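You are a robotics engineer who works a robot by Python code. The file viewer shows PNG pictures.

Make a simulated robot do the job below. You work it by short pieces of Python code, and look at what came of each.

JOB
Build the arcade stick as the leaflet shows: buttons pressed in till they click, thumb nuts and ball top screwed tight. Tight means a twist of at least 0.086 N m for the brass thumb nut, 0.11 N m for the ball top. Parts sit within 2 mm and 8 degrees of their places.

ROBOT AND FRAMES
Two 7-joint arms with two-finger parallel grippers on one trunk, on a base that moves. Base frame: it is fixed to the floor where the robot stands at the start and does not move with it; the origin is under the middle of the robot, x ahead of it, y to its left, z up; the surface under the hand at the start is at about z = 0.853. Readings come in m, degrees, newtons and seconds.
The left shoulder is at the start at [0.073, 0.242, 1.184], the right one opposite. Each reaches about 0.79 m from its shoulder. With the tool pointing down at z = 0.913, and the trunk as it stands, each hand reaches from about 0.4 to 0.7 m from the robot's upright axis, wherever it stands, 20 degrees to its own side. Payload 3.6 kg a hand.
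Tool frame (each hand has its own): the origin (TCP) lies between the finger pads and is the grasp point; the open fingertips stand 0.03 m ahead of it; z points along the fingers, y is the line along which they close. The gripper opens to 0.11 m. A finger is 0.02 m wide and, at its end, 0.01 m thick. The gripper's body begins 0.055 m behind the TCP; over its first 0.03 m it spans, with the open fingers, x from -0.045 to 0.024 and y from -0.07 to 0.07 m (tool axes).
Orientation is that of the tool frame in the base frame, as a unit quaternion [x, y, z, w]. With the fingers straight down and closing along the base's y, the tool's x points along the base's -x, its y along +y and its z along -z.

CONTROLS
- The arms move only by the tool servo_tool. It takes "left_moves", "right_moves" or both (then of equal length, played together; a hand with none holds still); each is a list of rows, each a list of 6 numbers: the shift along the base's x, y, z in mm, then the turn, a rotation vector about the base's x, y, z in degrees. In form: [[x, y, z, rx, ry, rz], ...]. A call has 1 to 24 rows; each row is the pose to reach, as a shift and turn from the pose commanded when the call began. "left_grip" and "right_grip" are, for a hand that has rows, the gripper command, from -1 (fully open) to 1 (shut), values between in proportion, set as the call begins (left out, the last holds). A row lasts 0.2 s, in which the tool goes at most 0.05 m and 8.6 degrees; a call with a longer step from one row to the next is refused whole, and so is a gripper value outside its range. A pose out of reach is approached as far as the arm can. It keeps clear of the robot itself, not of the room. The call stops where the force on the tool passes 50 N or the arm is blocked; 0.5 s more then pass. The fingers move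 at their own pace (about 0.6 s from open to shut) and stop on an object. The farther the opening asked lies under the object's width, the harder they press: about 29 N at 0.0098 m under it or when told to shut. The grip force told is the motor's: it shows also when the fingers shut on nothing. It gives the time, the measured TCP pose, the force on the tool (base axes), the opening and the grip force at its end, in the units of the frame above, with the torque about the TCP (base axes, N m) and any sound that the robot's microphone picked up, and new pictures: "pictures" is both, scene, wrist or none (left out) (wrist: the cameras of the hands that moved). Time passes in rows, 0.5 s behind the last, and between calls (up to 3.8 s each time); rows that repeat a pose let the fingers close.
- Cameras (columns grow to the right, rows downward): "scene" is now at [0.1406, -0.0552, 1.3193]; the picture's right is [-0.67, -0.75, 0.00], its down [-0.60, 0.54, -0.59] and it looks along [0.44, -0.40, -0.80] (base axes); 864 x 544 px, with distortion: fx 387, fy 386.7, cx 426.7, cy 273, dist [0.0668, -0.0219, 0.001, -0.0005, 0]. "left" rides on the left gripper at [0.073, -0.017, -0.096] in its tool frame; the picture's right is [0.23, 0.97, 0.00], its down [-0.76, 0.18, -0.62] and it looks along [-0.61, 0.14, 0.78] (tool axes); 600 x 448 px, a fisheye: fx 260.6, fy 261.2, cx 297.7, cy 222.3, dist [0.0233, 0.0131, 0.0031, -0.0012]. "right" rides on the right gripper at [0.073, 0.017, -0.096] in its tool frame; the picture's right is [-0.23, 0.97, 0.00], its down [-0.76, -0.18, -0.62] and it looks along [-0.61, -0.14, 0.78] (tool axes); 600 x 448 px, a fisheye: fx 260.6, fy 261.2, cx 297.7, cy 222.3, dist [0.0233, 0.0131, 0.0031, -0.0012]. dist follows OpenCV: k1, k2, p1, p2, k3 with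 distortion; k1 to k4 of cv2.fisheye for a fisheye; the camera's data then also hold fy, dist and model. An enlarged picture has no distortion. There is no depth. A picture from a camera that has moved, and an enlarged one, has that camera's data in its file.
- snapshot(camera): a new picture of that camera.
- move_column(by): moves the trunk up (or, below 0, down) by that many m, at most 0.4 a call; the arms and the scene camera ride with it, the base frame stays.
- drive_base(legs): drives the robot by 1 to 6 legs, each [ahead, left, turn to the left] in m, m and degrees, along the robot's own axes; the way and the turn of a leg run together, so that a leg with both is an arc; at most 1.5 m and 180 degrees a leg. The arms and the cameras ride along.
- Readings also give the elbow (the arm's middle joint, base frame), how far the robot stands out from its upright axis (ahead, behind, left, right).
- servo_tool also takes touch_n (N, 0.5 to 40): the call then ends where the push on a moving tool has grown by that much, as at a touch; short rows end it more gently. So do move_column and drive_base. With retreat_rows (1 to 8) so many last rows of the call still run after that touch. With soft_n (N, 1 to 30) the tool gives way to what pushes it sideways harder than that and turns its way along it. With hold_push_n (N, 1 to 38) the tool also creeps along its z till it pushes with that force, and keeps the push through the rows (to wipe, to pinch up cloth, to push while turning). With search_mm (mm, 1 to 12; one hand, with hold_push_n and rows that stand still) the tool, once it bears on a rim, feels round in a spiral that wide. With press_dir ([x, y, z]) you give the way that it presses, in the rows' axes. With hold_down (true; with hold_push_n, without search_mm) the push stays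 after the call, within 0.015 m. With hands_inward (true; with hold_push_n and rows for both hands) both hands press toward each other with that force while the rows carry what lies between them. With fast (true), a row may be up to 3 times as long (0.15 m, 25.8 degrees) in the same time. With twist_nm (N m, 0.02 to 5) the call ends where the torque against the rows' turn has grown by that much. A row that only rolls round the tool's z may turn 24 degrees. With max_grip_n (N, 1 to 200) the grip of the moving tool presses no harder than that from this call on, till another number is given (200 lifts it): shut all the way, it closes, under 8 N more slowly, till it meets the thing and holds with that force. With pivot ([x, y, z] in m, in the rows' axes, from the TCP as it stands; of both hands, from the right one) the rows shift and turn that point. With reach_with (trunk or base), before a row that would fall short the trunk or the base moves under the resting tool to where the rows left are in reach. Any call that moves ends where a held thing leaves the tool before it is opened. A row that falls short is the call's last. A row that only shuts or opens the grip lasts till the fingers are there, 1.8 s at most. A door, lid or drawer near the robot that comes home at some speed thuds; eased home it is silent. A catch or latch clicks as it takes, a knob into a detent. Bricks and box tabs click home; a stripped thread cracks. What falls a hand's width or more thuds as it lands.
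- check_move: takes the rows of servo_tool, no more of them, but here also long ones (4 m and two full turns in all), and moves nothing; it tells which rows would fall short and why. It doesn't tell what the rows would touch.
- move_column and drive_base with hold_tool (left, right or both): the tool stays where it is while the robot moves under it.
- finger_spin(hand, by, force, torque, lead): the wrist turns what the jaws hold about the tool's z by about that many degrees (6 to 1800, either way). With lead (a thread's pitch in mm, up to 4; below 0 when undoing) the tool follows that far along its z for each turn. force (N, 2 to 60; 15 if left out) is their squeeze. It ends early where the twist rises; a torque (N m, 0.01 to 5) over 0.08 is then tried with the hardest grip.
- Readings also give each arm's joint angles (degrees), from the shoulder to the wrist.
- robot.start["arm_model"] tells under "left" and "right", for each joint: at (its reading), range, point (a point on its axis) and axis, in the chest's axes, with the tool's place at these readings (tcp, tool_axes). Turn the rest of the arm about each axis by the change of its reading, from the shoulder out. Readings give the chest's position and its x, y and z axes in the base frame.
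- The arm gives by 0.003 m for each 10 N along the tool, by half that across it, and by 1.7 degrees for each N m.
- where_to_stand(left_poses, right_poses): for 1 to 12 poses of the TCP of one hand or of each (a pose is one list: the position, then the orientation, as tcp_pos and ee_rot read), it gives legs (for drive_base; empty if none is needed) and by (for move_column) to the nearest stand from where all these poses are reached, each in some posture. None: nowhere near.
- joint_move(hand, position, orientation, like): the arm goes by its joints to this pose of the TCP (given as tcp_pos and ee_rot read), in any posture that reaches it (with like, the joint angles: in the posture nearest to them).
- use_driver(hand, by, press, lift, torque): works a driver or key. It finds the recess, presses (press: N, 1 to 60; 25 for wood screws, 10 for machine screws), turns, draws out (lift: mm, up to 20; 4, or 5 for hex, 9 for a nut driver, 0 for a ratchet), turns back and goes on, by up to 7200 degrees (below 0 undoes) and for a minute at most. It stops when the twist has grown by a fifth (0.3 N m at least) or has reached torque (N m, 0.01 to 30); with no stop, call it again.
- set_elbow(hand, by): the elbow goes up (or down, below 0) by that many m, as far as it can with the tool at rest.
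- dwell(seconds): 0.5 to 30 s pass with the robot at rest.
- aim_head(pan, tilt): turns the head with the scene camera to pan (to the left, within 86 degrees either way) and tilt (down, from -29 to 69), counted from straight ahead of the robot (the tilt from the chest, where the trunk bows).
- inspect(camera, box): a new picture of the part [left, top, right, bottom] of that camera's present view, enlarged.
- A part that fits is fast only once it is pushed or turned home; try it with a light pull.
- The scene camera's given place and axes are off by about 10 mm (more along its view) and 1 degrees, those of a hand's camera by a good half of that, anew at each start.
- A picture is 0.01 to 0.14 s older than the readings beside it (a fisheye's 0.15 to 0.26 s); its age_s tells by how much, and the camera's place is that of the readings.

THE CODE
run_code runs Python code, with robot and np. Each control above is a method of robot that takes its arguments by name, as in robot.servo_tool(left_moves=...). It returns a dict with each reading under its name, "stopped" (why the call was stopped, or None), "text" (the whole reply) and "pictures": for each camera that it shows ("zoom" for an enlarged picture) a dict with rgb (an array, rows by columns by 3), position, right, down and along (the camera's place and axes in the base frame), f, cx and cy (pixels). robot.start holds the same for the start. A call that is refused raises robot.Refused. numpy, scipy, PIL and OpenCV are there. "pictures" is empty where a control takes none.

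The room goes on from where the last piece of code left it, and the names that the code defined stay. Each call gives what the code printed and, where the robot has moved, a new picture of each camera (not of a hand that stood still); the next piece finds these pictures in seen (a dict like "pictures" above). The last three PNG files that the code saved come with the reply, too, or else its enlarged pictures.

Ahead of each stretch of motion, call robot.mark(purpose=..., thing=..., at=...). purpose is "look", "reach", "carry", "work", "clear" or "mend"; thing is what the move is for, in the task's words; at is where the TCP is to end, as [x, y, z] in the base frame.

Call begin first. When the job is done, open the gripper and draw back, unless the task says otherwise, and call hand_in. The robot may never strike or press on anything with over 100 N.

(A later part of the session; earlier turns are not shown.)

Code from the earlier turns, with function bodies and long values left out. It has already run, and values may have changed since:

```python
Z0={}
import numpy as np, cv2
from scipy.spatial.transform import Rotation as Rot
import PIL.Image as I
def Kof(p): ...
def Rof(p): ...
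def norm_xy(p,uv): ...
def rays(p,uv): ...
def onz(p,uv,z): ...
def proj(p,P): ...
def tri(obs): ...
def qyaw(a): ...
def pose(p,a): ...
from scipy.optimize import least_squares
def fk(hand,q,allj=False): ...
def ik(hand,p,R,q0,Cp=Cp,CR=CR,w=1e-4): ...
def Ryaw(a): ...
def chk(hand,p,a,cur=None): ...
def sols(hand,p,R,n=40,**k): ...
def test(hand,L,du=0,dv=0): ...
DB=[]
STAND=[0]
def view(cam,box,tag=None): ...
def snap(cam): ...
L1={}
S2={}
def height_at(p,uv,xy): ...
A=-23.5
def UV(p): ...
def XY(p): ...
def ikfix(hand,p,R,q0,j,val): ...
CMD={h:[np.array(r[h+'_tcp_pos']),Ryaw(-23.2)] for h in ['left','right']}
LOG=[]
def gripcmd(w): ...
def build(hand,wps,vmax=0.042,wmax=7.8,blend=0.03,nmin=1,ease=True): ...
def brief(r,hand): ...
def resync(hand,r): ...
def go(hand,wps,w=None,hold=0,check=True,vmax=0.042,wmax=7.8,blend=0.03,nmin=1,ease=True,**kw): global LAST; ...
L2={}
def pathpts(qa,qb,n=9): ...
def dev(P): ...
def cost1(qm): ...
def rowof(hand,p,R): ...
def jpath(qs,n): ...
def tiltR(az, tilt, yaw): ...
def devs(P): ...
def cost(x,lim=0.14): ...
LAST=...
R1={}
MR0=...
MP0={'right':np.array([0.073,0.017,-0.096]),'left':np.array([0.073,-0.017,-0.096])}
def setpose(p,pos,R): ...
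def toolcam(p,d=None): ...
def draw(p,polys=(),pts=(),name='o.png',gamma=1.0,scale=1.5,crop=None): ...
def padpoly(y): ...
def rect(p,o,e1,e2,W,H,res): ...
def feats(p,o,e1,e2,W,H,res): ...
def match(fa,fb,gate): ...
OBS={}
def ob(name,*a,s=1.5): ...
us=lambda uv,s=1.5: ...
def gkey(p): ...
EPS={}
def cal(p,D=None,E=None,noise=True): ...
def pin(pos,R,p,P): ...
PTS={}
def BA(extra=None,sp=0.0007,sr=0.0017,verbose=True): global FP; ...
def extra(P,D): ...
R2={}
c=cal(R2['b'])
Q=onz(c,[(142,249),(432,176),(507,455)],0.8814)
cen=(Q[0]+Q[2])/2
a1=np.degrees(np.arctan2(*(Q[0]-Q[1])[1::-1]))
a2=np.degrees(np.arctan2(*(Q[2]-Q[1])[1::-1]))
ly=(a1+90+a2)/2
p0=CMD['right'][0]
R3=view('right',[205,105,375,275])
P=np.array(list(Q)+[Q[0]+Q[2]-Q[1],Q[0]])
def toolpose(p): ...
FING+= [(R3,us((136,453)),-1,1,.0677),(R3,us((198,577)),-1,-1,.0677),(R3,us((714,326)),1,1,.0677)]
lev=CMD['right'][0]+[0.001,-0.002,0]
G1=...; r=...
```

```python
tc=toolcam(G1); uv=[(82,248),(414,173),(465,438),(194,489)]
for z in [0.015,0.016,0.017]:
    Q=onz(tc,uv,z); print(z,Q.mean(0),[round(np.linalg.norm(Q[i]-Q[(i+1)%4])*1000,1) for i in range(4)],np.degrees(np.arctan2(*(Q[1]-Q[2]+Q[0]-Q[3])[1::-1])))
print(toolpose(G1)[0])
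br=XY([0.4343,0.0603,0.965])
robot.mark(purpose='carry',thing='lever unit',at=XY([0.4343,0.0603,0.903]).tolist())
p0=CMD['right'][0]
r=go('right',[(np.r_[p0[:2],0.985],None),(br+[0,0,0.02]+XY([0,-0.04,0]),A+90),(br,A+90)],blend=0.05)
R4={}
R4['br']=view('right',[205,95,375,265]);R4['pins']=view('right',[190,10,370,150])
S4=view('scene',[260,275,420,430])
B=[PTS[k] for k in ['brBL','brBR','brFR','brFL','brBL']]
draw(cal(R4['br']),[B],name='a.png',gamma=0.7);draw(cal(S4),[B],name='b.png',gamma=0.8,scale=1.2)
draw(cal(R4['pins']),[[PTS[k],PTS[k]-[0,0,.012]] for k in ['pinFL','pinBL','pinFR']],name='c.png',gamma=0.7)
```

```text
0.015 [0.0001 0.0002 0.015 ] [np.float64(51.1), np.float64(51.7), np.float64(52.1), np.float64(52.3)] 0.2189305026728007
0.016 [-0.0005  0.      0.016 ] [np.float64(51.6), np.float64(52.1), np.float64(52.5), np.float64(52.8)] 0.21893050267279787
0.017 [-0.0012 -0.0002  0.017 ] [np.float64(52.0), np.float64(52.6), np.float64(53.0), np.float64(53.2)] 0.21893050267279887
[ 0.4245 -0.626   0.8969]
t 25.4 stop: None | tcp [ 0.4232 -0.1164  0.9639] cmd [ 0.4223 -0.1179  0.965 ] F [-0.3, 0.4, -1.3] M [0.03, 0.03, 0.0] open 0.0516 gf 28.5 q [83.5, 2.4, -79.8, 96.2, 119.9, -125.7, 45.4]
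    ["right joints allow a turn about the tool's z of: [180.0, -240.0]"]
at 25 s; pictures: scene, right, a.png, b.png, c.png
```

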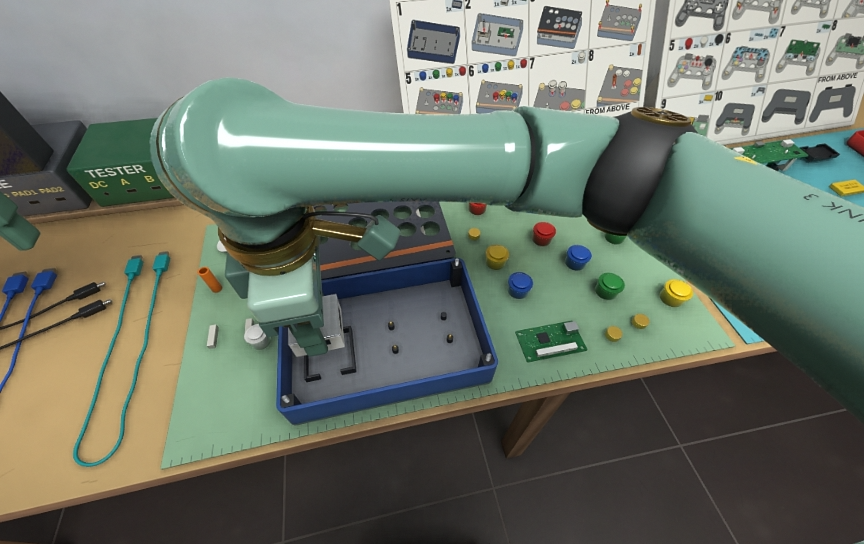

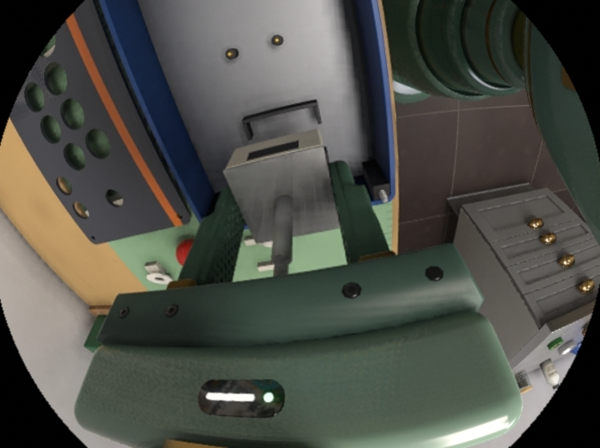

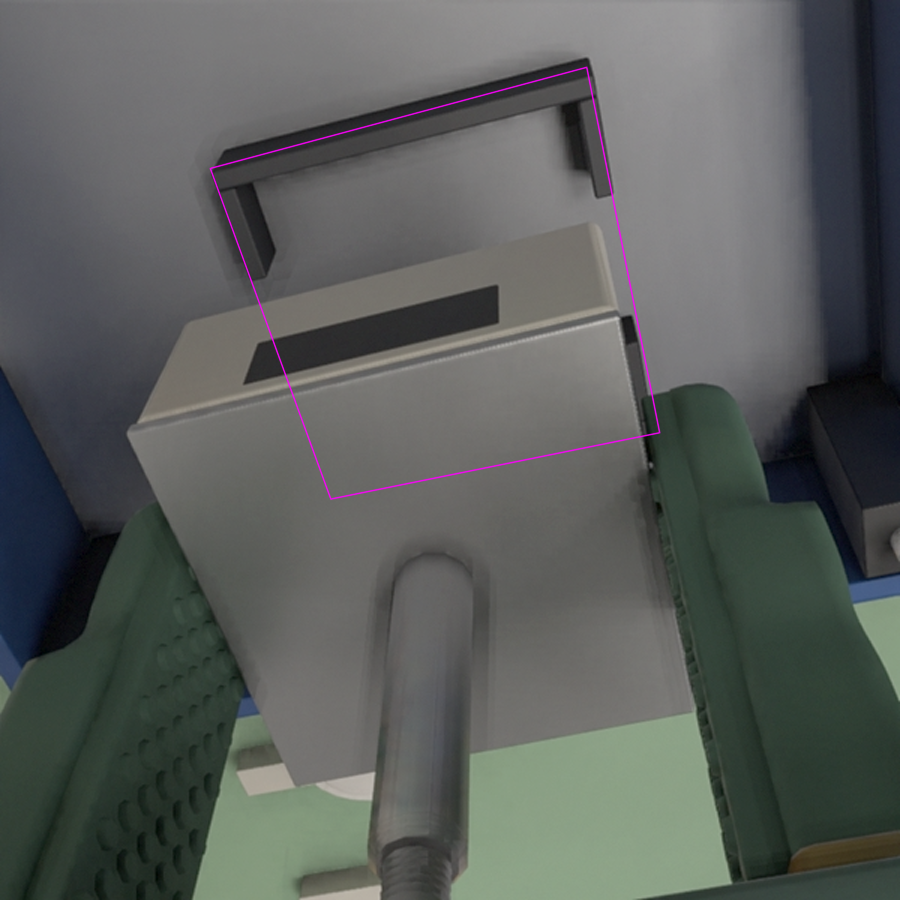

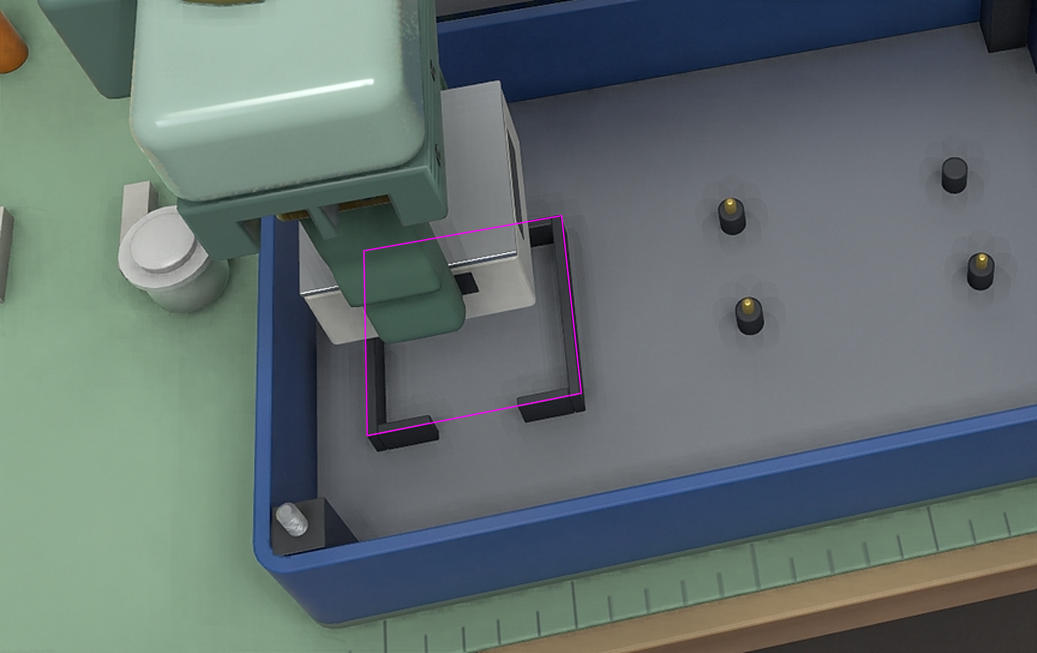

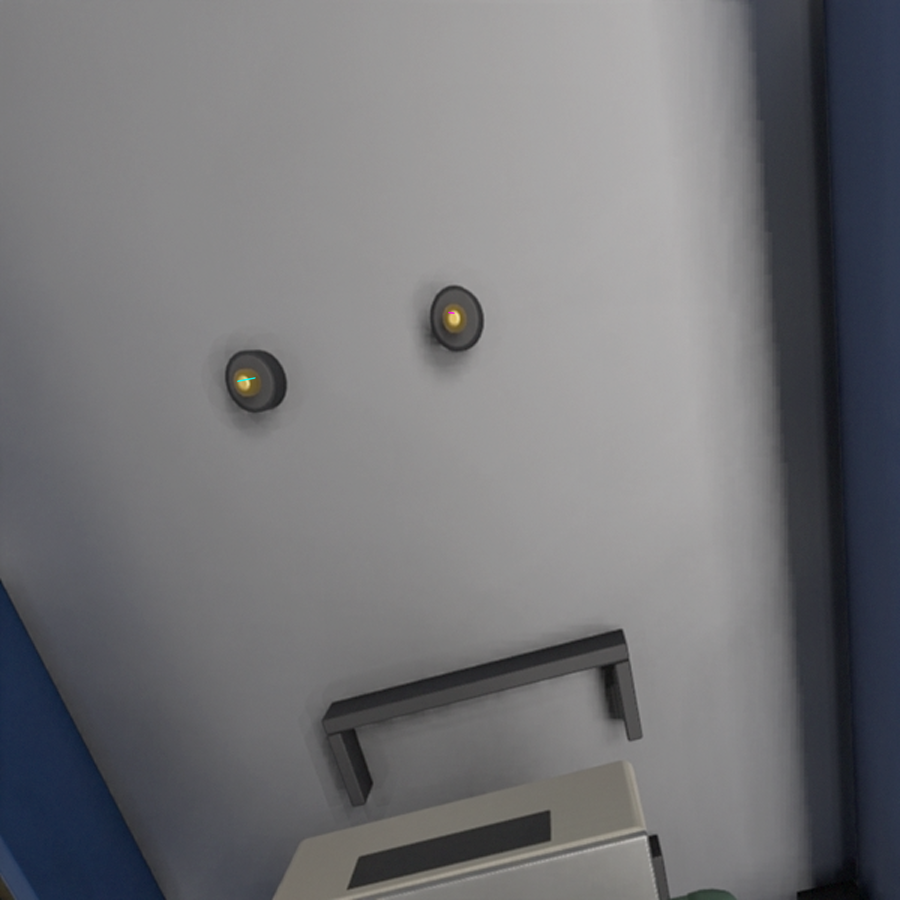

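```python
ob('brBR',R4['br'],us((212,171)));ob('brFR',R4['br'],us((593,75)))
ob('pinFL',R4['pins'],us((453,318)),S4,us((748,302),1.2));ob('pinBL',R4['pins'],us((243,383)),S4,us((730,202),1.2));ob('pinFR',S4,us((981,257),1.2))
ob('studFL',S4,us((285,511),1.2))
OBS['brFL']=OBS['brFL'][:1]
del PTS['brFL']
BA(extra)
for k in ['brBL','brBR','brFR','pinFL','pinBL','pinFR']: print(k,UV(PTS[k]))
c=cal(R4['br']); zb=PTS['brBR'][2]
print('inner',UV(onz(c,[us((235,187)),us((577,101))],zb)))
print('FL',UV(onz(cal(S2['caseL']),(305,363),zb)))
def tool_true(p):
    c=cal(p); t=toolcam(p); R=Rof(c)@Rof(t).T; return c['position']-R@t['position'],R
def ypr(R):
    z=R[:,2]; return 'yaw %.2f tilt(uv) %s'%(np.degrees(np.arctan2(-R[0,1],R[1,1])),np.round(np.degrees(UV(z)[:2]),2))
T,R=tool_true(R4['br']); print(UV(T),ypr(R),UV(CMD['right'][0]),UV(toolpose(R4['br'])[0]))
print('lever bottom centre',UV(T+R@[0,0,0.045]))
```

```text
rms px 0.41985534900590227 fing [ 0.2  1.5  0.1 -1.5 -0.1 -1.4  0.3  1.7  0.2 -0.  -0.3  0.3  0.1  0.5  0.3  0.1 -0.1 -0.1 -0.4 -0.5] FP [0.0009 0.0095]
scene [-1.48 -0.21 14.06] [-0.06 -0.25  0.26] +- [1.52 1.45 1.36] [0.14 0.14 0.1 ]
left [ 1.19 -2.1  -5.25] [ 0.46  0.29 -0.22] +- [0.42 0.51 1.41] [0.16 0.12 0.11]
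right [ 6.87 -1.33 -5.89] [-0.74 -0.04  0.65] +- [0.56 0.45 0.9 ] [0.16 0.19 0.1 ]
   left [ 0.2634 -0.1699  1.2226] [-0.55  0.06  0.02] [ 0.02  0.03 -0.03]
   left [0.507  0.0901 1.1764] [-0.08  0.11 -0.25] [-0.01  0.02  0.05]
   right [ 0.3201 -0.6491  1.1347] [0.65 0.18 0.45] [ 0.06 -0.03 -0.13]
   right [ 0.3727 -0.6541  1.006 ] [-0.05  0.02 -0.05] [-0.    0.01 -0.  ]
   right [ 0.3776 -0.1773  1.0592] [ 0.01 -0.26 -0.04] [-0.02 -0.    0.02]
   right [ 0.3882 -0.6884  1.0202] [-0.04 -0.1  -0.08] [-0.01  0.    0.  ]
   scene [ 0.1406 -0.0552  1.3193] [-0.08  0.12  0.35] [-0.03 -0.01 -0.  ]
   scene [ 0.1721 -0.0928  1.32  ] [0.03 0.02 0.08] [ 0.02 -0.02 -0.03]
   scene [ 0.1724 -0.0927  1.3193] [ 0.18 -0.17 -0.37] [0.02 0.02 0.01]
   scene [ 0.1725 -0.0925  1.3199] [-0.05  0.   -0.05] [-0.01  0.    0.02]
   scene [ 0.1727 -0.0927  1.3195] [-0.03  0.01 -0.06] [-0.01  0.01  0.  ]
bad []
brBL [0.4634 0.0901 0.8712]
brBR [0.463  0.0312 0.8713]
brFR [0.4052 0.0313 0.8709]
pinFL [ 0.4222 -0.0191  0.873 ]
pinBL [ 0.4561 -0.019   0.873 ]
pinFR [ 0.4219 -0.0891  0.873 ]
inner [[0.4606 0.0341 0.8713]
 [0.4081 0.0342 0.8713]]
FL [0.4049 0.0903 0.8713]
[0.434  0.0607 0.9631] yaw 66.80 tilt(uv) [ 0.2  -0.05] [0.4343 0.0603 0.965 ] [0.4339 0.061  0.9632]
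lever bottom centre [0.4342 0.0607 0.9181]
at 25 s; pictures: none, as the robot has not moved
```

```python
def rel(hand,d,frame='uv'): 
    d=np.array(d,float); return CMD[hand][0]+(XY(d) if frame=='uv' else d)
r=go('right',[(rel('right',[0,0,-0.044]),None)],vmax=0.02)
p=view('right',[205,95,375,265]); T,R=tool_true(p); print(UV(T),ypr(R),'bottom',UV(T+R@[0,0,0.045]))
B=XY(np.array([[.4632,.0901,.8712],[.4632,.0312,.8712],[.4052,.0312,.8712],[.4052,.0901,.8712],[.4632,.0901,.8712]]))
Lb=np.array([T+R@[x,y,0.045] for x,y in [(.026,.026),(.026,-.026),(-.026,-.026),(-.026,.026),(.026,.026)]])
draw(cal(p),[B,Lb],name='a.png',gamma=0.7)
ps=view('scene',[270,300,380,400]);draw(cal(ps),[B,Lb],name='b.png',gamma=0.7,scale=1.2)
```

```text
t 26.6 stop: None | tcp [ 0.423  -0.1181  0.9206] cmd [ 0.4223 -0.1179  0.921 ] F [0.3, 0.8, -2.1] M [-0.01, -0.02, -0.02] open 0.0516 gf 28.7 q [76.4, 2.5, -80.0, 94.9, 111.8, -124.7, 42.2]
    ["right joints allow a turn about the tool's z of: [140.0, -230.0]"]
[0.434  0.061  0.9204] yaw 66.72 tilt(uv) [ 0.18 -0.06] bottom [0.4341 0.061  0.8754]
at 27 s; pictures: scene, right, a.png, b.png
```

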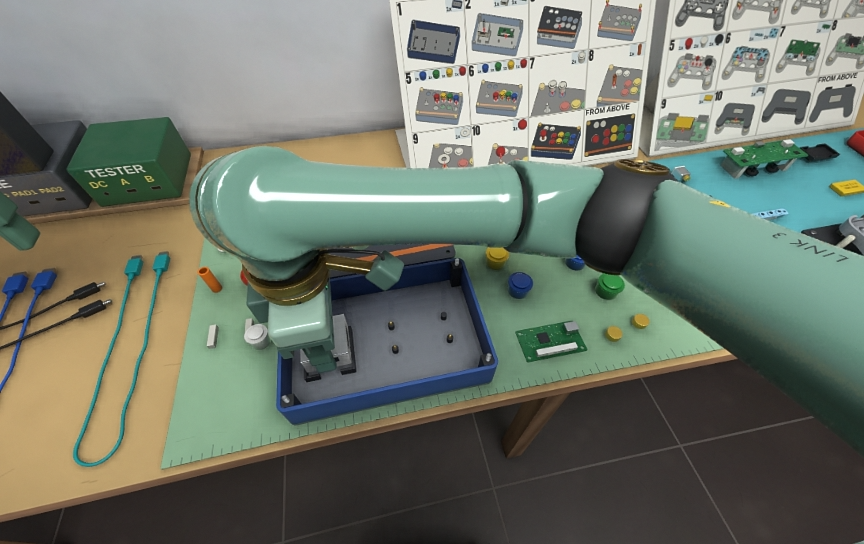

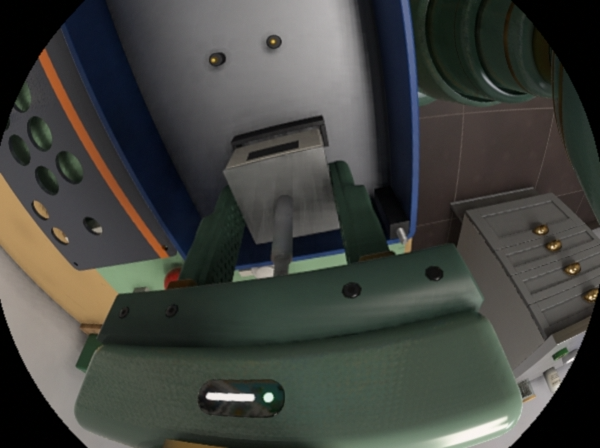

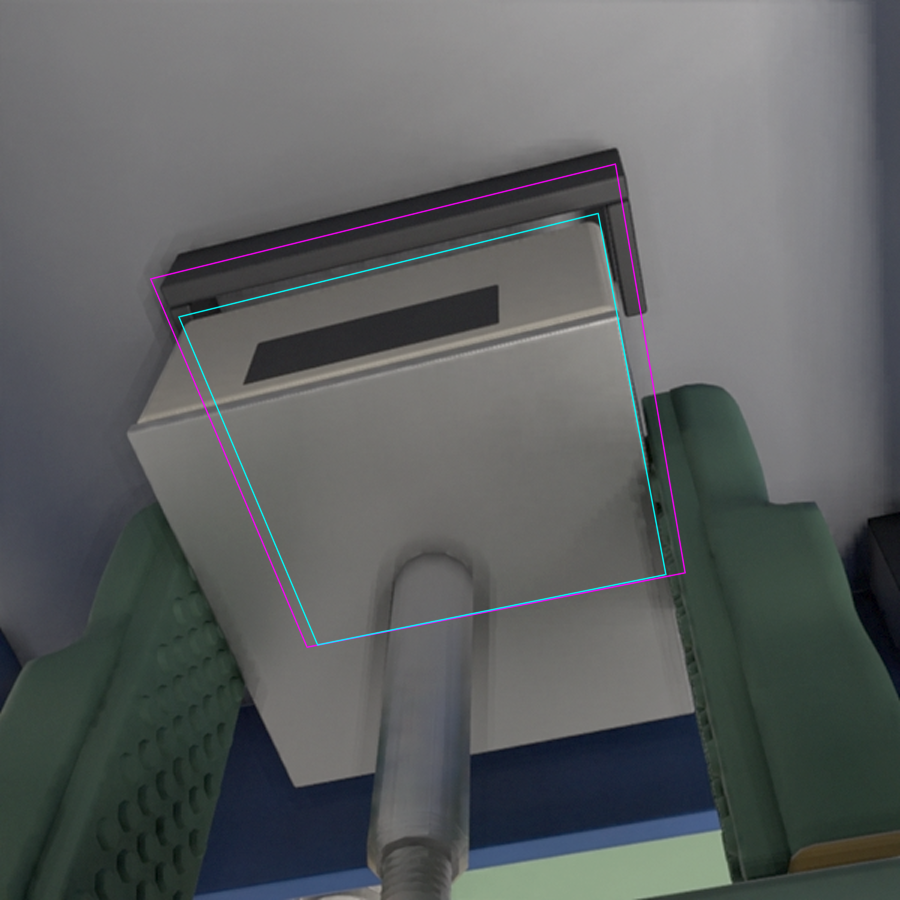

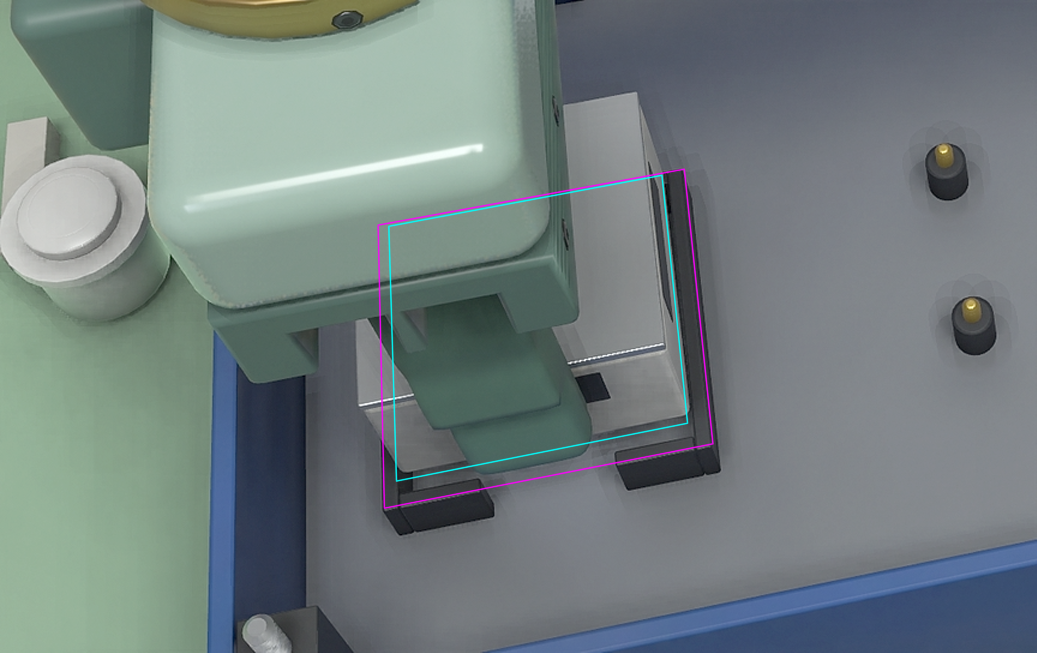

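```python
def fit_stand(obs,sp=0.001,sr=0.0012,sig=1.5,verbose=True):
    p0=obs[0][0]; g=gkey(p0); b=cal(p0,noise=False); pos=b['position'];R=Rof(b)
    def f(e):
        R2=Rot.from_rotvec(e[3:]).as_matrix()@R
        return np.r_[np.concatenate([(pin(pos+e[:3],R2,p,np.array(P))-np.array(uv))/sig for p,uv,P in obs]),e[:3]/sp,e[3:]/sr]
    o=least_squares(f,np.zeros(6),x_scale=1e-3); EPS[g]=o.x
    if verbose: print('eps uvz',np.round(UV(o.x[:3])*1000,2),np.round(np.degrees(o.x[3:]),2),'res',np.round(o.fun[:-6]*sig,1))
def blob(p,P,rad,fn):
    uv=proj(cal(p),P); im=p['rgb'].astype(float); yy,xx=np.mgrid[:im.shape[0],:im.shape[1]]
    m=fn(im)&((xx-uv[0])**2+(yy-uv[1])**2<rad**2); return np.array([xx[m].mean(),yy[m].mean()]),m.sum()
yellow=lambda im:(im[...,0]>110)&(im[...,0]>1.5*im[...,2])
p2=view('right',[195,15,305,90])
o=[(p,us((161,288)),PTS['brBR']),(p,us((623,177)),PTS['brFR'])]
for k in ['pinFL','pinBL']:
    uv,n=blob(p2,PTS[k],40,yellow); print(uv,n); o.append((p2,uv,PTS[k]-[0,0,0.001]))
fit_stand(o)
T,R=tool_true(p); print(UV(T),ypr(R),'bottom',UV(T+R@[0,0,0.045]))
```

```text
[441.5061 282.3273] 330
[148.6441 372.2068] 295
eps uvz [ 0.88 -1.31 -0.23] [-0.03 -0.    0.05] res [ 0.4 -0.1  0.9 -1.8 -0.6 -1.  -0.5  1.9]
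[0.4348 0.0597 0.9201] yaw 66.77 tilt(uv) [ 0.19 -0.08] bottom [0.435  0.0596 0.8751]
at 27 s; pictures: 248_zoom.png
```

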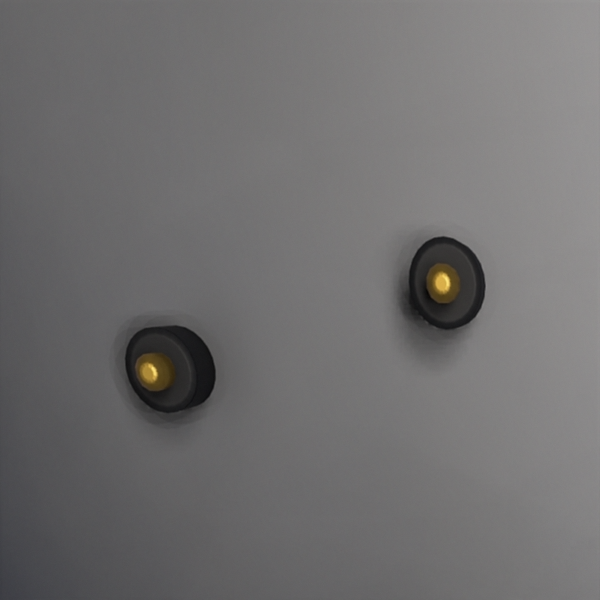

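```python
r=go('right',[(rel('right',[-0.0008,0.0011,-0.001]),None),(rel('right',[-0.0008,0.0011,-0.023]),None)],vmax=0.003,blend=0.0005,touch_n=6)
p=view('right',[205,95,375,265]);T,R=tool_true(p); print(UV(T),ypr(R))
ps=view('scene',[270,300,380,400])
```

```text
t 28.9 stop: stopped in row 9 (right hand): the force on the tool changed by as much as was asked; the commanded pose now lies on the row's line, as far along as the tool got | tcp [ 0.4222 -0.1161  0.9054] cmd [ 0.4222 -0.1161  0.9054] F [-0.2, -1.3, -0.4] M [-0.1, 0.01, -0.03] open 0.0516 gf 29.2 q [74.4, 2.3, -80.6, 94.1, 108.9, -123.5, 40.9]
    ["right joints allow a turn about the tool's z of: [140.0, -230.0]", "stopped in row 9 (right hand): the force on the tool changed by as much as was asked; the commanded pose now lies on the row's line, as far along as the tool got"]
[0.4332 0.0608 0.9043] yaw 66.68 tilt(uv) [ 0.32 -0.22]
at 29 s; pictures: scene, right, 251_zoom.png, 252_zoom.png
```

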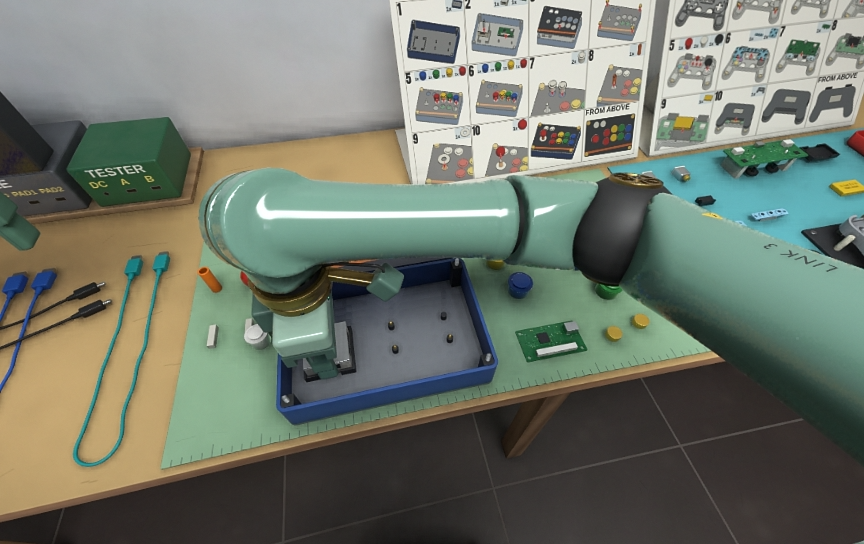

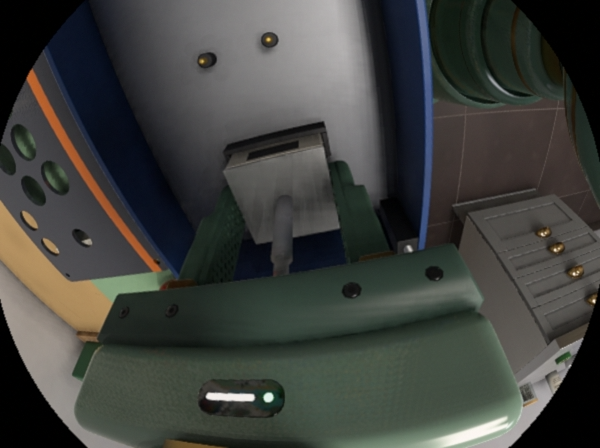

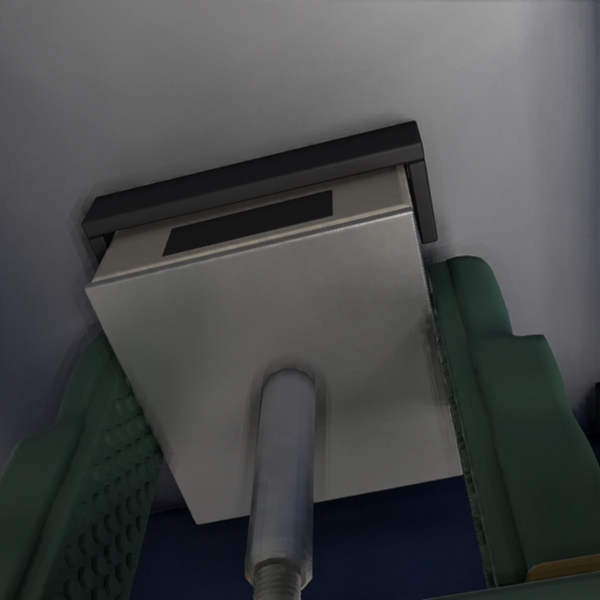

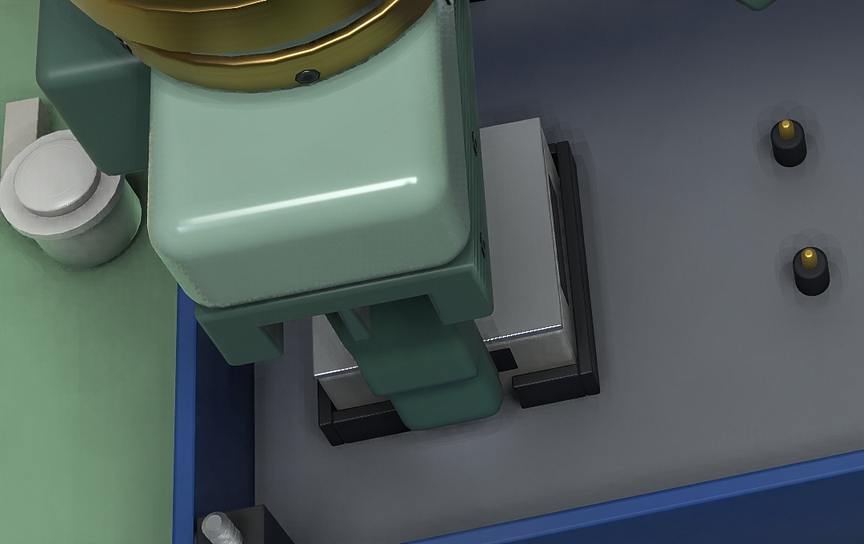

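```python
pp=DB[-2]
p2=view('right',[185,15,305,90])
o=[(pp,(82,222),PTS['brBR']),(pp,(424,141),PTS['brFR'])]
for k in ['pinFL','pinBL']:
    uv,n=blob(p2,PTS[k],40,yellow); o.append((p2,uv,PTS[k]-[0,0,0.001]))
fit_stand(o); T,R=tool_true(pp); print(UV(T),'bottom',UV(T+R@[0,0,0.045]))
print('floor',height_at(cal(pp),(415,121),PTS['brFR']),height_at(cal(S2['caseL']),(487,343),PTS['brFR']))
for a,b in [((455,286),(341,259)),((467,313),(374,250)),((233,361),(367,420)),((221,332),(337,428))]:
    print('header',UV(tri([(cal(S2['pcb']),a),(cal(R1['pcb']),b)])))
print('chip',UV(tri([(cal(S2['pcb']),(306,283)),(cal(R1['pcb']),(283,357))])),UV(tri([(cal(S2['pcb']),(246,294)),(cal(R1['pcb']),(283,398))])))
print('usb',UV(tri([(cal(S2['pcb']),(406,218)),(cal(R1['pcb']),(272,304))])),UV(tri([(cal(S2['pcb']),(476,204)),(cal(R1['pcb']),(271,252))])))
print('board',UV(onz(cal(S2['pcb']),[(96,220),(440,153),(525,333),(166,406)],PTS['pcbFR'][2])))
print([UV(PTS[k]) for k in ['pcbFL','pcbFR','pcbBL']])
ps=view('scene',[500,295,644,385])
```

```text
eps uvz [ 1.18  0.18 -0.83] [-0.   -0.01  0.  ] res [ 0.6  0.9 -2.6  0.1  0.2 -1.7  0.9  1. ]
[0.4344 0.061  0.9035] bottom [0.4347 0.0609 0.8585]
floor [ 0.3843 -0.1329  0.8606] [ 0.3842 -0.1324  0.8582]
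header [ 0.3867 -0.2432  0.8607]
header [ 0.3802 -0.2428  0.8612]
header [ 0.38   -0.1912  0.8614]
header [ 0.3868 -0.1914  0.861 ]
chip [ 0.3962 -0.2153  0.8553] [ 0.3963 -0.202   0.8553]
usb [ 0.4026 -0.2389  0.8628] [ 0.4028 -0.2544  0.8634]
board [[ 0.4205 -0.1775  0.8537]
 [ 0.4204 -0.2575  0.8537]
 [ 0.3763 -0.2565  0.8537]
 [ 0.3764 -0.177   0.8537]]
[array([ 0.3815, -0.1822,  0.8537]), array([ 0.3815, -0.252 ,  0.8537]), array([ 0.4153, -0.1819,  0.8537])]
at 29 s; pictures: 254_zoom.png, 255_zoom.png
```

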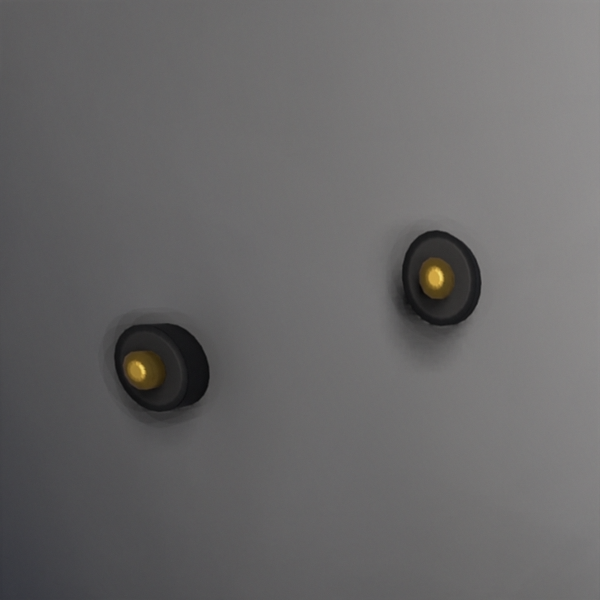

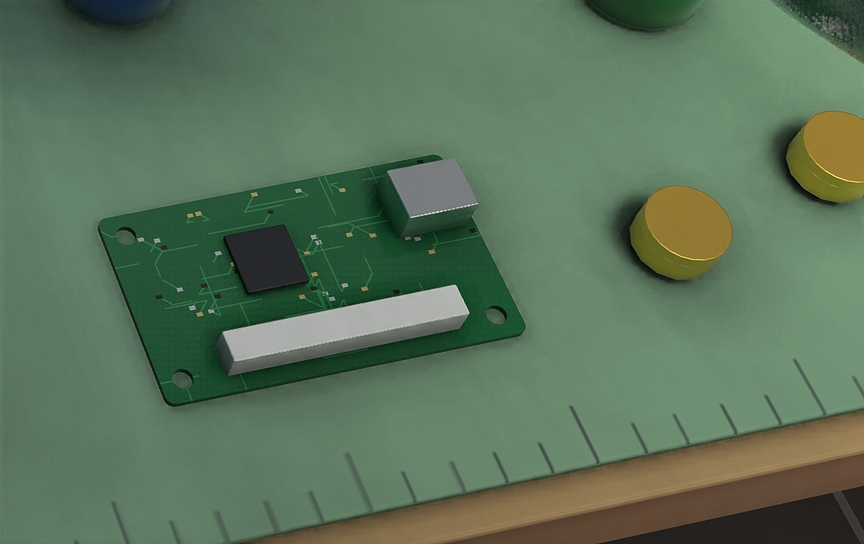

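```python
def go(hand,wps,w=None,hold=0,pre=0,check=True,vmax=0.042,wmax=7.8,blend=0.03,nmin=1,ease=True,**kw):
    global LAST
    rows,pe,Re=build(hand,wps,vmax,wmax,blend,nmin,ease)
    rows=[[0.]*6]*pre+rows+[rows[-1]]*hold
    assert len(rows)<=24,len(rows)
    if check:
        t=robot.check_move(**{hand+'_moves':rows})['text']
        if 'every row is in reach' not in t: raise RuntimeError(t)
    a={hand+'_moves':rows}
    if w is not None: a[hand+'_grip']=gripcmd(w)
    p0=CMD[hand][0]
    r=robot.servo_tool(**a,**kw); LAST=r; STAND[0]+=1
    CMD[hand]=[pe,Re]
    if r['stopped'] or 'hold_push_n' in kw or 'soft_n' in kw:
        # after a stop the commanded pose keeps to the row's line: only the height is new on a vertical way
        CMD[hand]=[np.r_[pe[:2],r[hand+'_tcp_pos'][2]] if np.linalg.norm(pe[:2]-p0[:2])<0.004 else np.array(r[hand+'_tcp_pos']),Re]
    LOG.append((STAND[0],hand,CMD[hand][0].copy(),CMD[hand][1].copy(),{k:v for k,v in r.items() if k!='pictures'}))
    brief(r,hand); return r
def brief(r,hand):
    print('t',r['time_s'],'| tcp uv',UV(r[hand+'_tcp_pos']),'cmd',UV(CMD[hand][0]),'F',r[hand+'_contact_force'],'M',r[hand+'_moment'],'open',r[hand+'_opening'],'gf',r[hand+'_gripper_force'],'q',r[hand+'_joint angles'])
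    ex=[l for l in r['text'].split('\n') if not l.startswith(('time_s','left_tcp','left_ee','left_contact_force:','left_moment','left_open','left_grip','left_joint','left_elbow','right_tcp','right_ee','right_contact_force:','right_moment','right_open','right_grip','right_joint','right_elbow','trunk travel','robot x','stands out','chest ','head pan','right joints allow','left joints allow'))]
    if ex or r['stopped']: print('   ',r['stopped'] if not any(str(r['stopped']) in e for e in ex) else '',ex)
CMD['right'][0]=XY([0.4335,0.0614,0.9045])
pg=XY([0.3834,-0.2172,0.8862])
robot.mark(purpose='clear',thing='lever unit',at=XY([0.4335,0.0614,0.96]).tolist())
r=go('right',[(rel('right',[0,0,0.03]),None)],w=0.064,pre=1,vmax=0.03,ease=False)
robot.mark(purpose='reach',thing='circuit board',at=pg.tolist())
r=go('right',[(rel('right',[0,0,0.04]),None),(pg+[0,0,0.085],None),(pg+[0,0,0.028],None)],w=0.02,blend=0.035)
p=view('right',[215,85,375,245]); c=cal(p)
H=XY(np.array([[.3867,-.2432,.861],[.3801,-.243,.861],[.3801,-.1913,.861],[.3867,-.1913,.861],[.3867,-.2432,.861]]))
def circ(c,r,n=40,R=None):
    t=np.linspace(0,2*np.pi,n); q=np.c_[r*np.cos(t),r*np.sin(t),0*t]; return np.array(c)+(q if R is None else q@R.T)
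draw(c,[H]+[circ(PTS[k],0.002) for k in ['pcbFR','pcbFL','pcbBL']],name='a.png',gamma=0.8)
```

```text
t 30.1 | tcp uv [0.4328 0.0615 0.9347] cmd [0.4335 0.0614 0.9345] F [-0.8, 0.2, 0.2] M [-0.01, -0.01, 0.0] open 0.0637 gf 0.1 q [79.2, 2.4, -80.5, 95.4, 114.6, -124.5, 43.5]
t 32.9 | tcp uv [ 0.3833 -0.2185  0.9146] cmd [ 0.3834 -0.2172  0.9142] F [0.5, -0.5, -0.5] M [0.0, 0.01, -0.03] open 0.0198 gf 0.1 q [63.2, 56.4, -68.5, 134.4, 111.2, -119.6, 24.0]
at 33 s; pictures: scene, right, a.png
```

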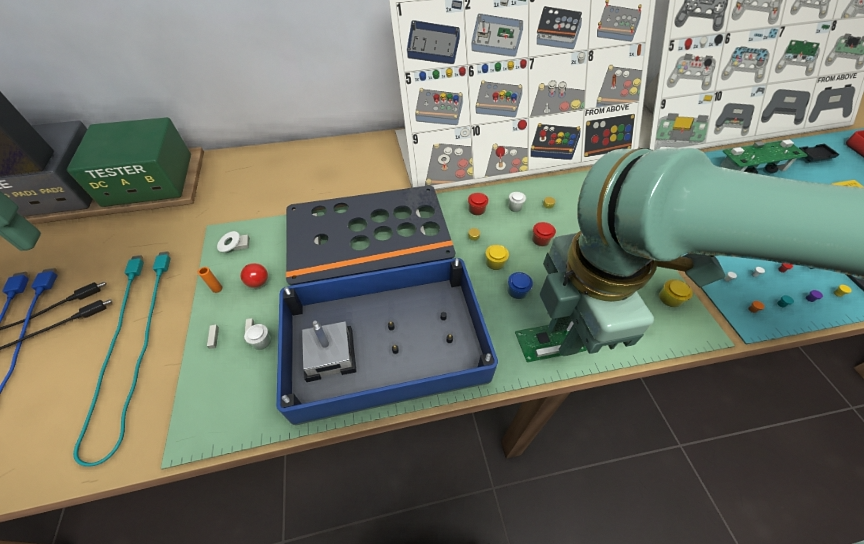

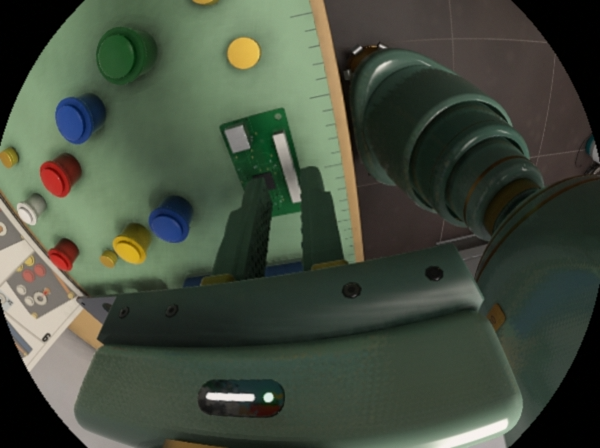

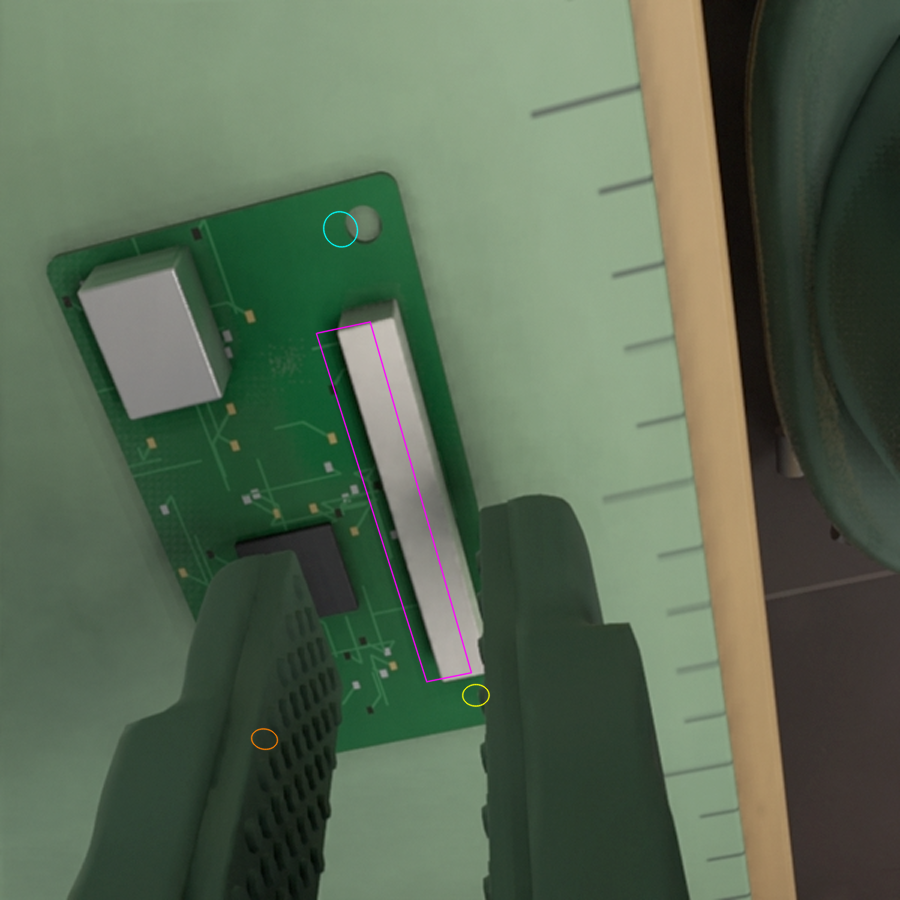

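```python
print('given',UV(tool_true(p)[0]),ypr(tool_true(p)[1]))
P5=p; pn=view('right',[205,15,285,95])
print('nut3 pred',proj(cal(pn),PTS['nut3']))
obs=[(p,us((363,223)),PTS['pcbFR']),(p,us((339,329)),H[0]),(p,us((394,317)),H[1]),(p,us((443,681)),H[3]),(p,us((223,397)),XY([0.4026,-0.2389,0.863])),(p,us((180,264)),XY([0.4028,-0.2544,0.863]))]
fit_stand(obs,sp=0.002)
T,R=tool_true(p); print(UV(T),ypr(R)); print('nut3 pred',proj(cal(pn),PTS['nut3']))
draw(cal(pn),[circ(PTS['nut3'],0.008)],name='a.png',scale=1)
FING+=[(p,us((294,551)),-1,1,.0198),(p,us((480,509)),1,1,.0198)]
```

```text
given [ 0.3816 -0.2183  0.9141] yaw 66.69 tilt(uv) [-0.02 -0.14]
nut3 pred [285.5015 332.8867]
eps uvz [ 3.01  0.09 -0.05] [-0.02 -0.01  0.04] res [ 0.9 -0.4  0.6 -1.6  0.1 -1.2  2.1 -2.5  0.3  0.5 -3.8  4.7]
[ 0.3845 -0.2182  0.914 ] yaw 66.73 tilt(uv) [-0.   -0.16]
nut3 pred [313.2397 323.3767]
at 33 s; pictures: a.png
```

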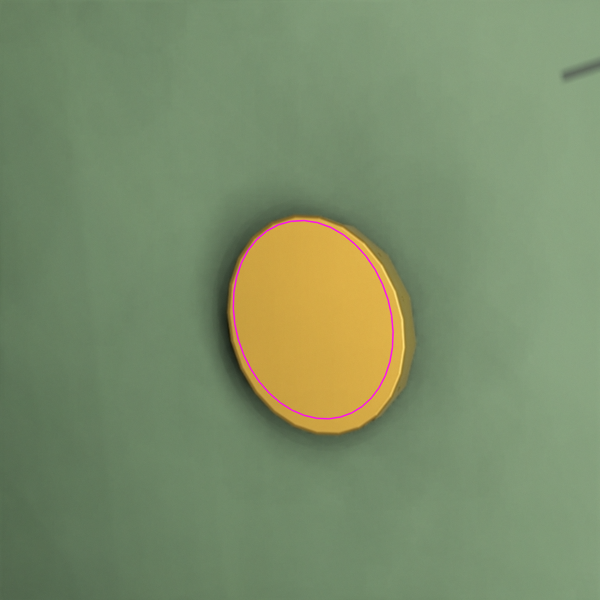

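```python
tgtp=rel('right',[-0.0011,0.001,-0.0277])
r=go('right',[(tgtp,None)],touch_n=4,vmax=0.01)
if not r['stopped']:
    r=go('right',[(tgtp,None)],w=0.0,hold=1)
G2=view('right',[215,85,375,245])
ps=view('scene',[500,295,644,385])
```

```text
t 34.5 | tcp uv [ 0.384  -0.2165  0.8858] cmd [ 0.3823 -0.2162  0.8865] F [0.2, 0.0, -0.3] M [0.03, 0.0, 0.07] open 0.0198 gf 0.1 q [58.5, 55.5, -68.9, 132.5, 104.5, -116.7, 21.0]
t 35.2 | tcp uv [ 0.3843 -0.2165  0.8856] cmd [ 0.3823 -0.2162  0.8865] F [-0.4, 0.2, 0.8] M [-0.01, 0.0, 0.03] open 0.0057 gf 28.6 q [58.5, 55.5, -68.9, 132.4, 104.5, -116.7, 20.9]
    None ['left_mean force: [-0.15, 0.09, 0.24]', 'right_mean force: [-0.28, 0.08, 0.61]']
at 35 s; pictures: scene, right, 267_zoom.png, 268_zoom.png
```

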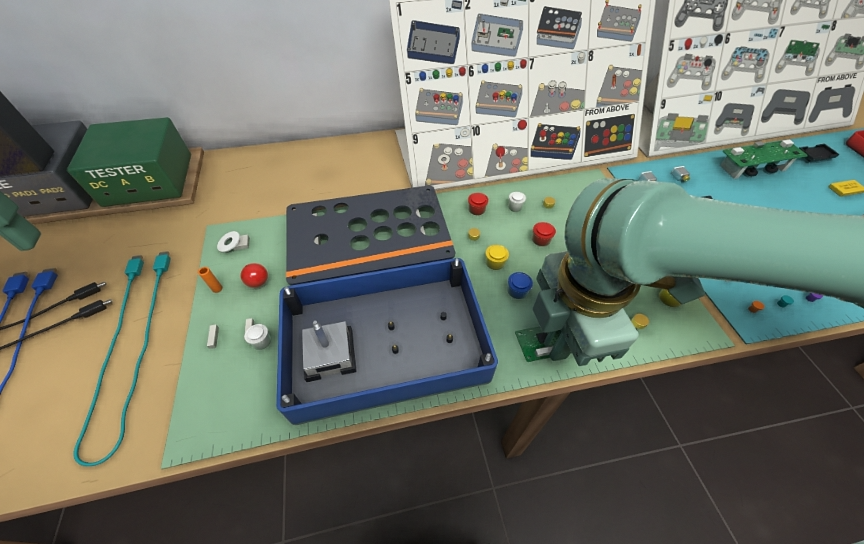

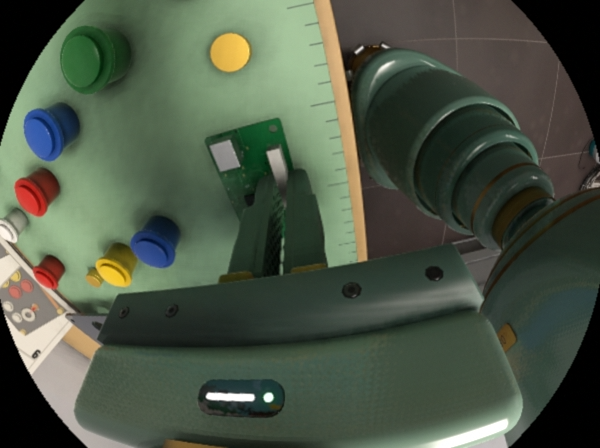

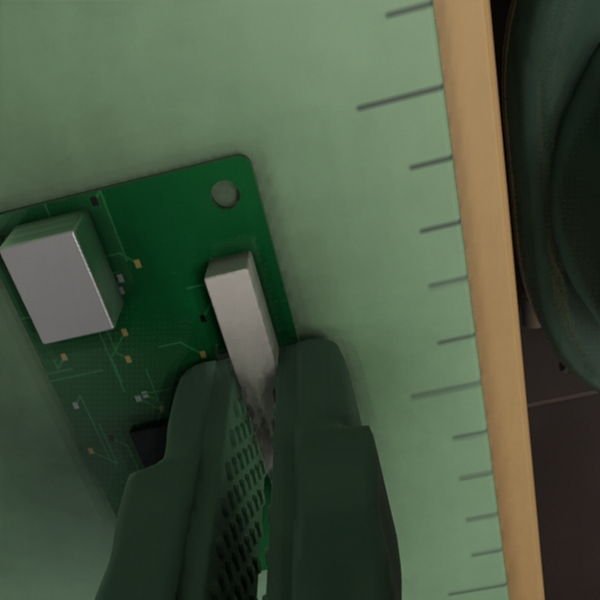

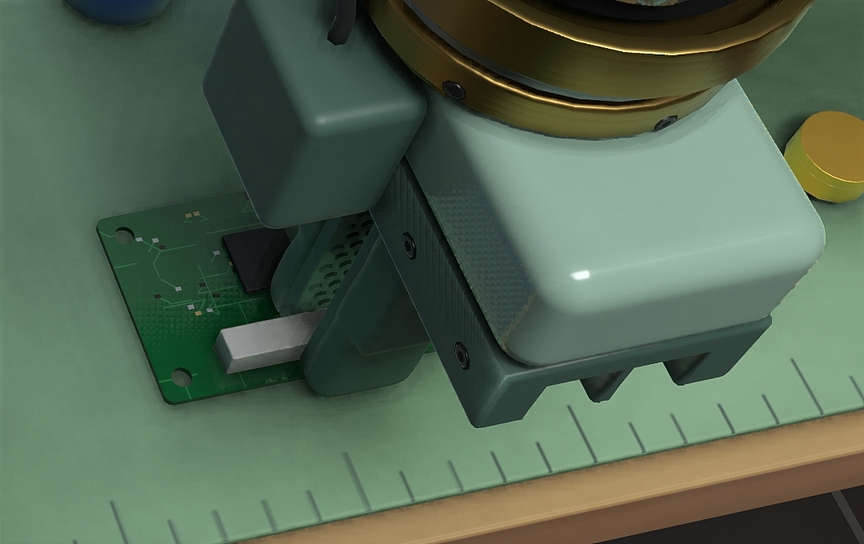

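```python
obs=[(G2,(225,193),PTS['pcbFR']),(G2,(205,277),H[0]),(G2,(248,266),H[1]),(G2,(115,330),XY([0.4026,-0.2389,0.863])),(G2,(73,230),XY([0.4028,-0.2544,0.863]))]
fit_stand(obs,sp=0.0015)
T,R=tool_true(G2); print(UV(T),ypr(R))
PCBt={k:R.T@(PTS[k]-T) for k in ['pcbFR','pcbFL','pcbBL']}; print(PCBt)
tp=rel('right',[0.0406,0.163,0.0]); 
robot.mark(purpose='carry',thing='circuit board',at=(tp+[0,0,0.016]).tolist())
r=go('right',[(rel('right',[0,0,0.075]),None),(tp+[0,0,0.075],None),(tp+[0,0,0.052],None)],blend=0.025)
p=view('right',[205,60,345,200]); P6=p
p2=view('right',[330,30,480,180]);p3=view('right',[30,60,200,230])
draw(cal(p),[[PTS[k],PTS[k]-[0,0,.005]] for k in ['pinFR']],name='a.png',gamma=0.7)
draw(cal(p2),[[PTS[k],PTS[k]-[0,0,.008]] for k in ['studFR']],name='b.png',gamma=0.7)
ps=view('scene',[360,280,480,380]); draw(cal(ps),[[PTS[k],PTS[k]-[0,0,.005]] for k in ['pinFR','pinFL','pinBL']],name='c.png',scale=1.2)
```

```text
eps uvz [ 1.07 -0.03 -0.61] [-0.01 -0.    0.01] res [-0.3 -0.4  0.6 -2.3  0.2 -0.  -0.5 -0.9 -0.1  3.4]
[ 0.3841 -0.2161  0.8851] yaw 66.76 tilt(uv) [-0.2  -0.05]
{'pcbFR': array([0.0358, 0.0026, 0.0314]), 'pcbFL': array([-0.0339,  0.0023,  0.0313]), 'pcbBL': array([-0.0341, -0.0315,  0.0312])}
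t 37.2 | tcp uv [ 0.4225 -0.0536  0.9374] cmd [ 0.4229 -0.0532  0.9385] F [-0.3, 0.6, 0.3] M [0.05, 0.0, -0.01] open 0.0057 gf 28.3 q [77.6, 23.3, -78.4, 115.3, 118.2, -125.7, 43.0]
at 37 s; pictures: scene, right, a.png, b.png, c.png
```

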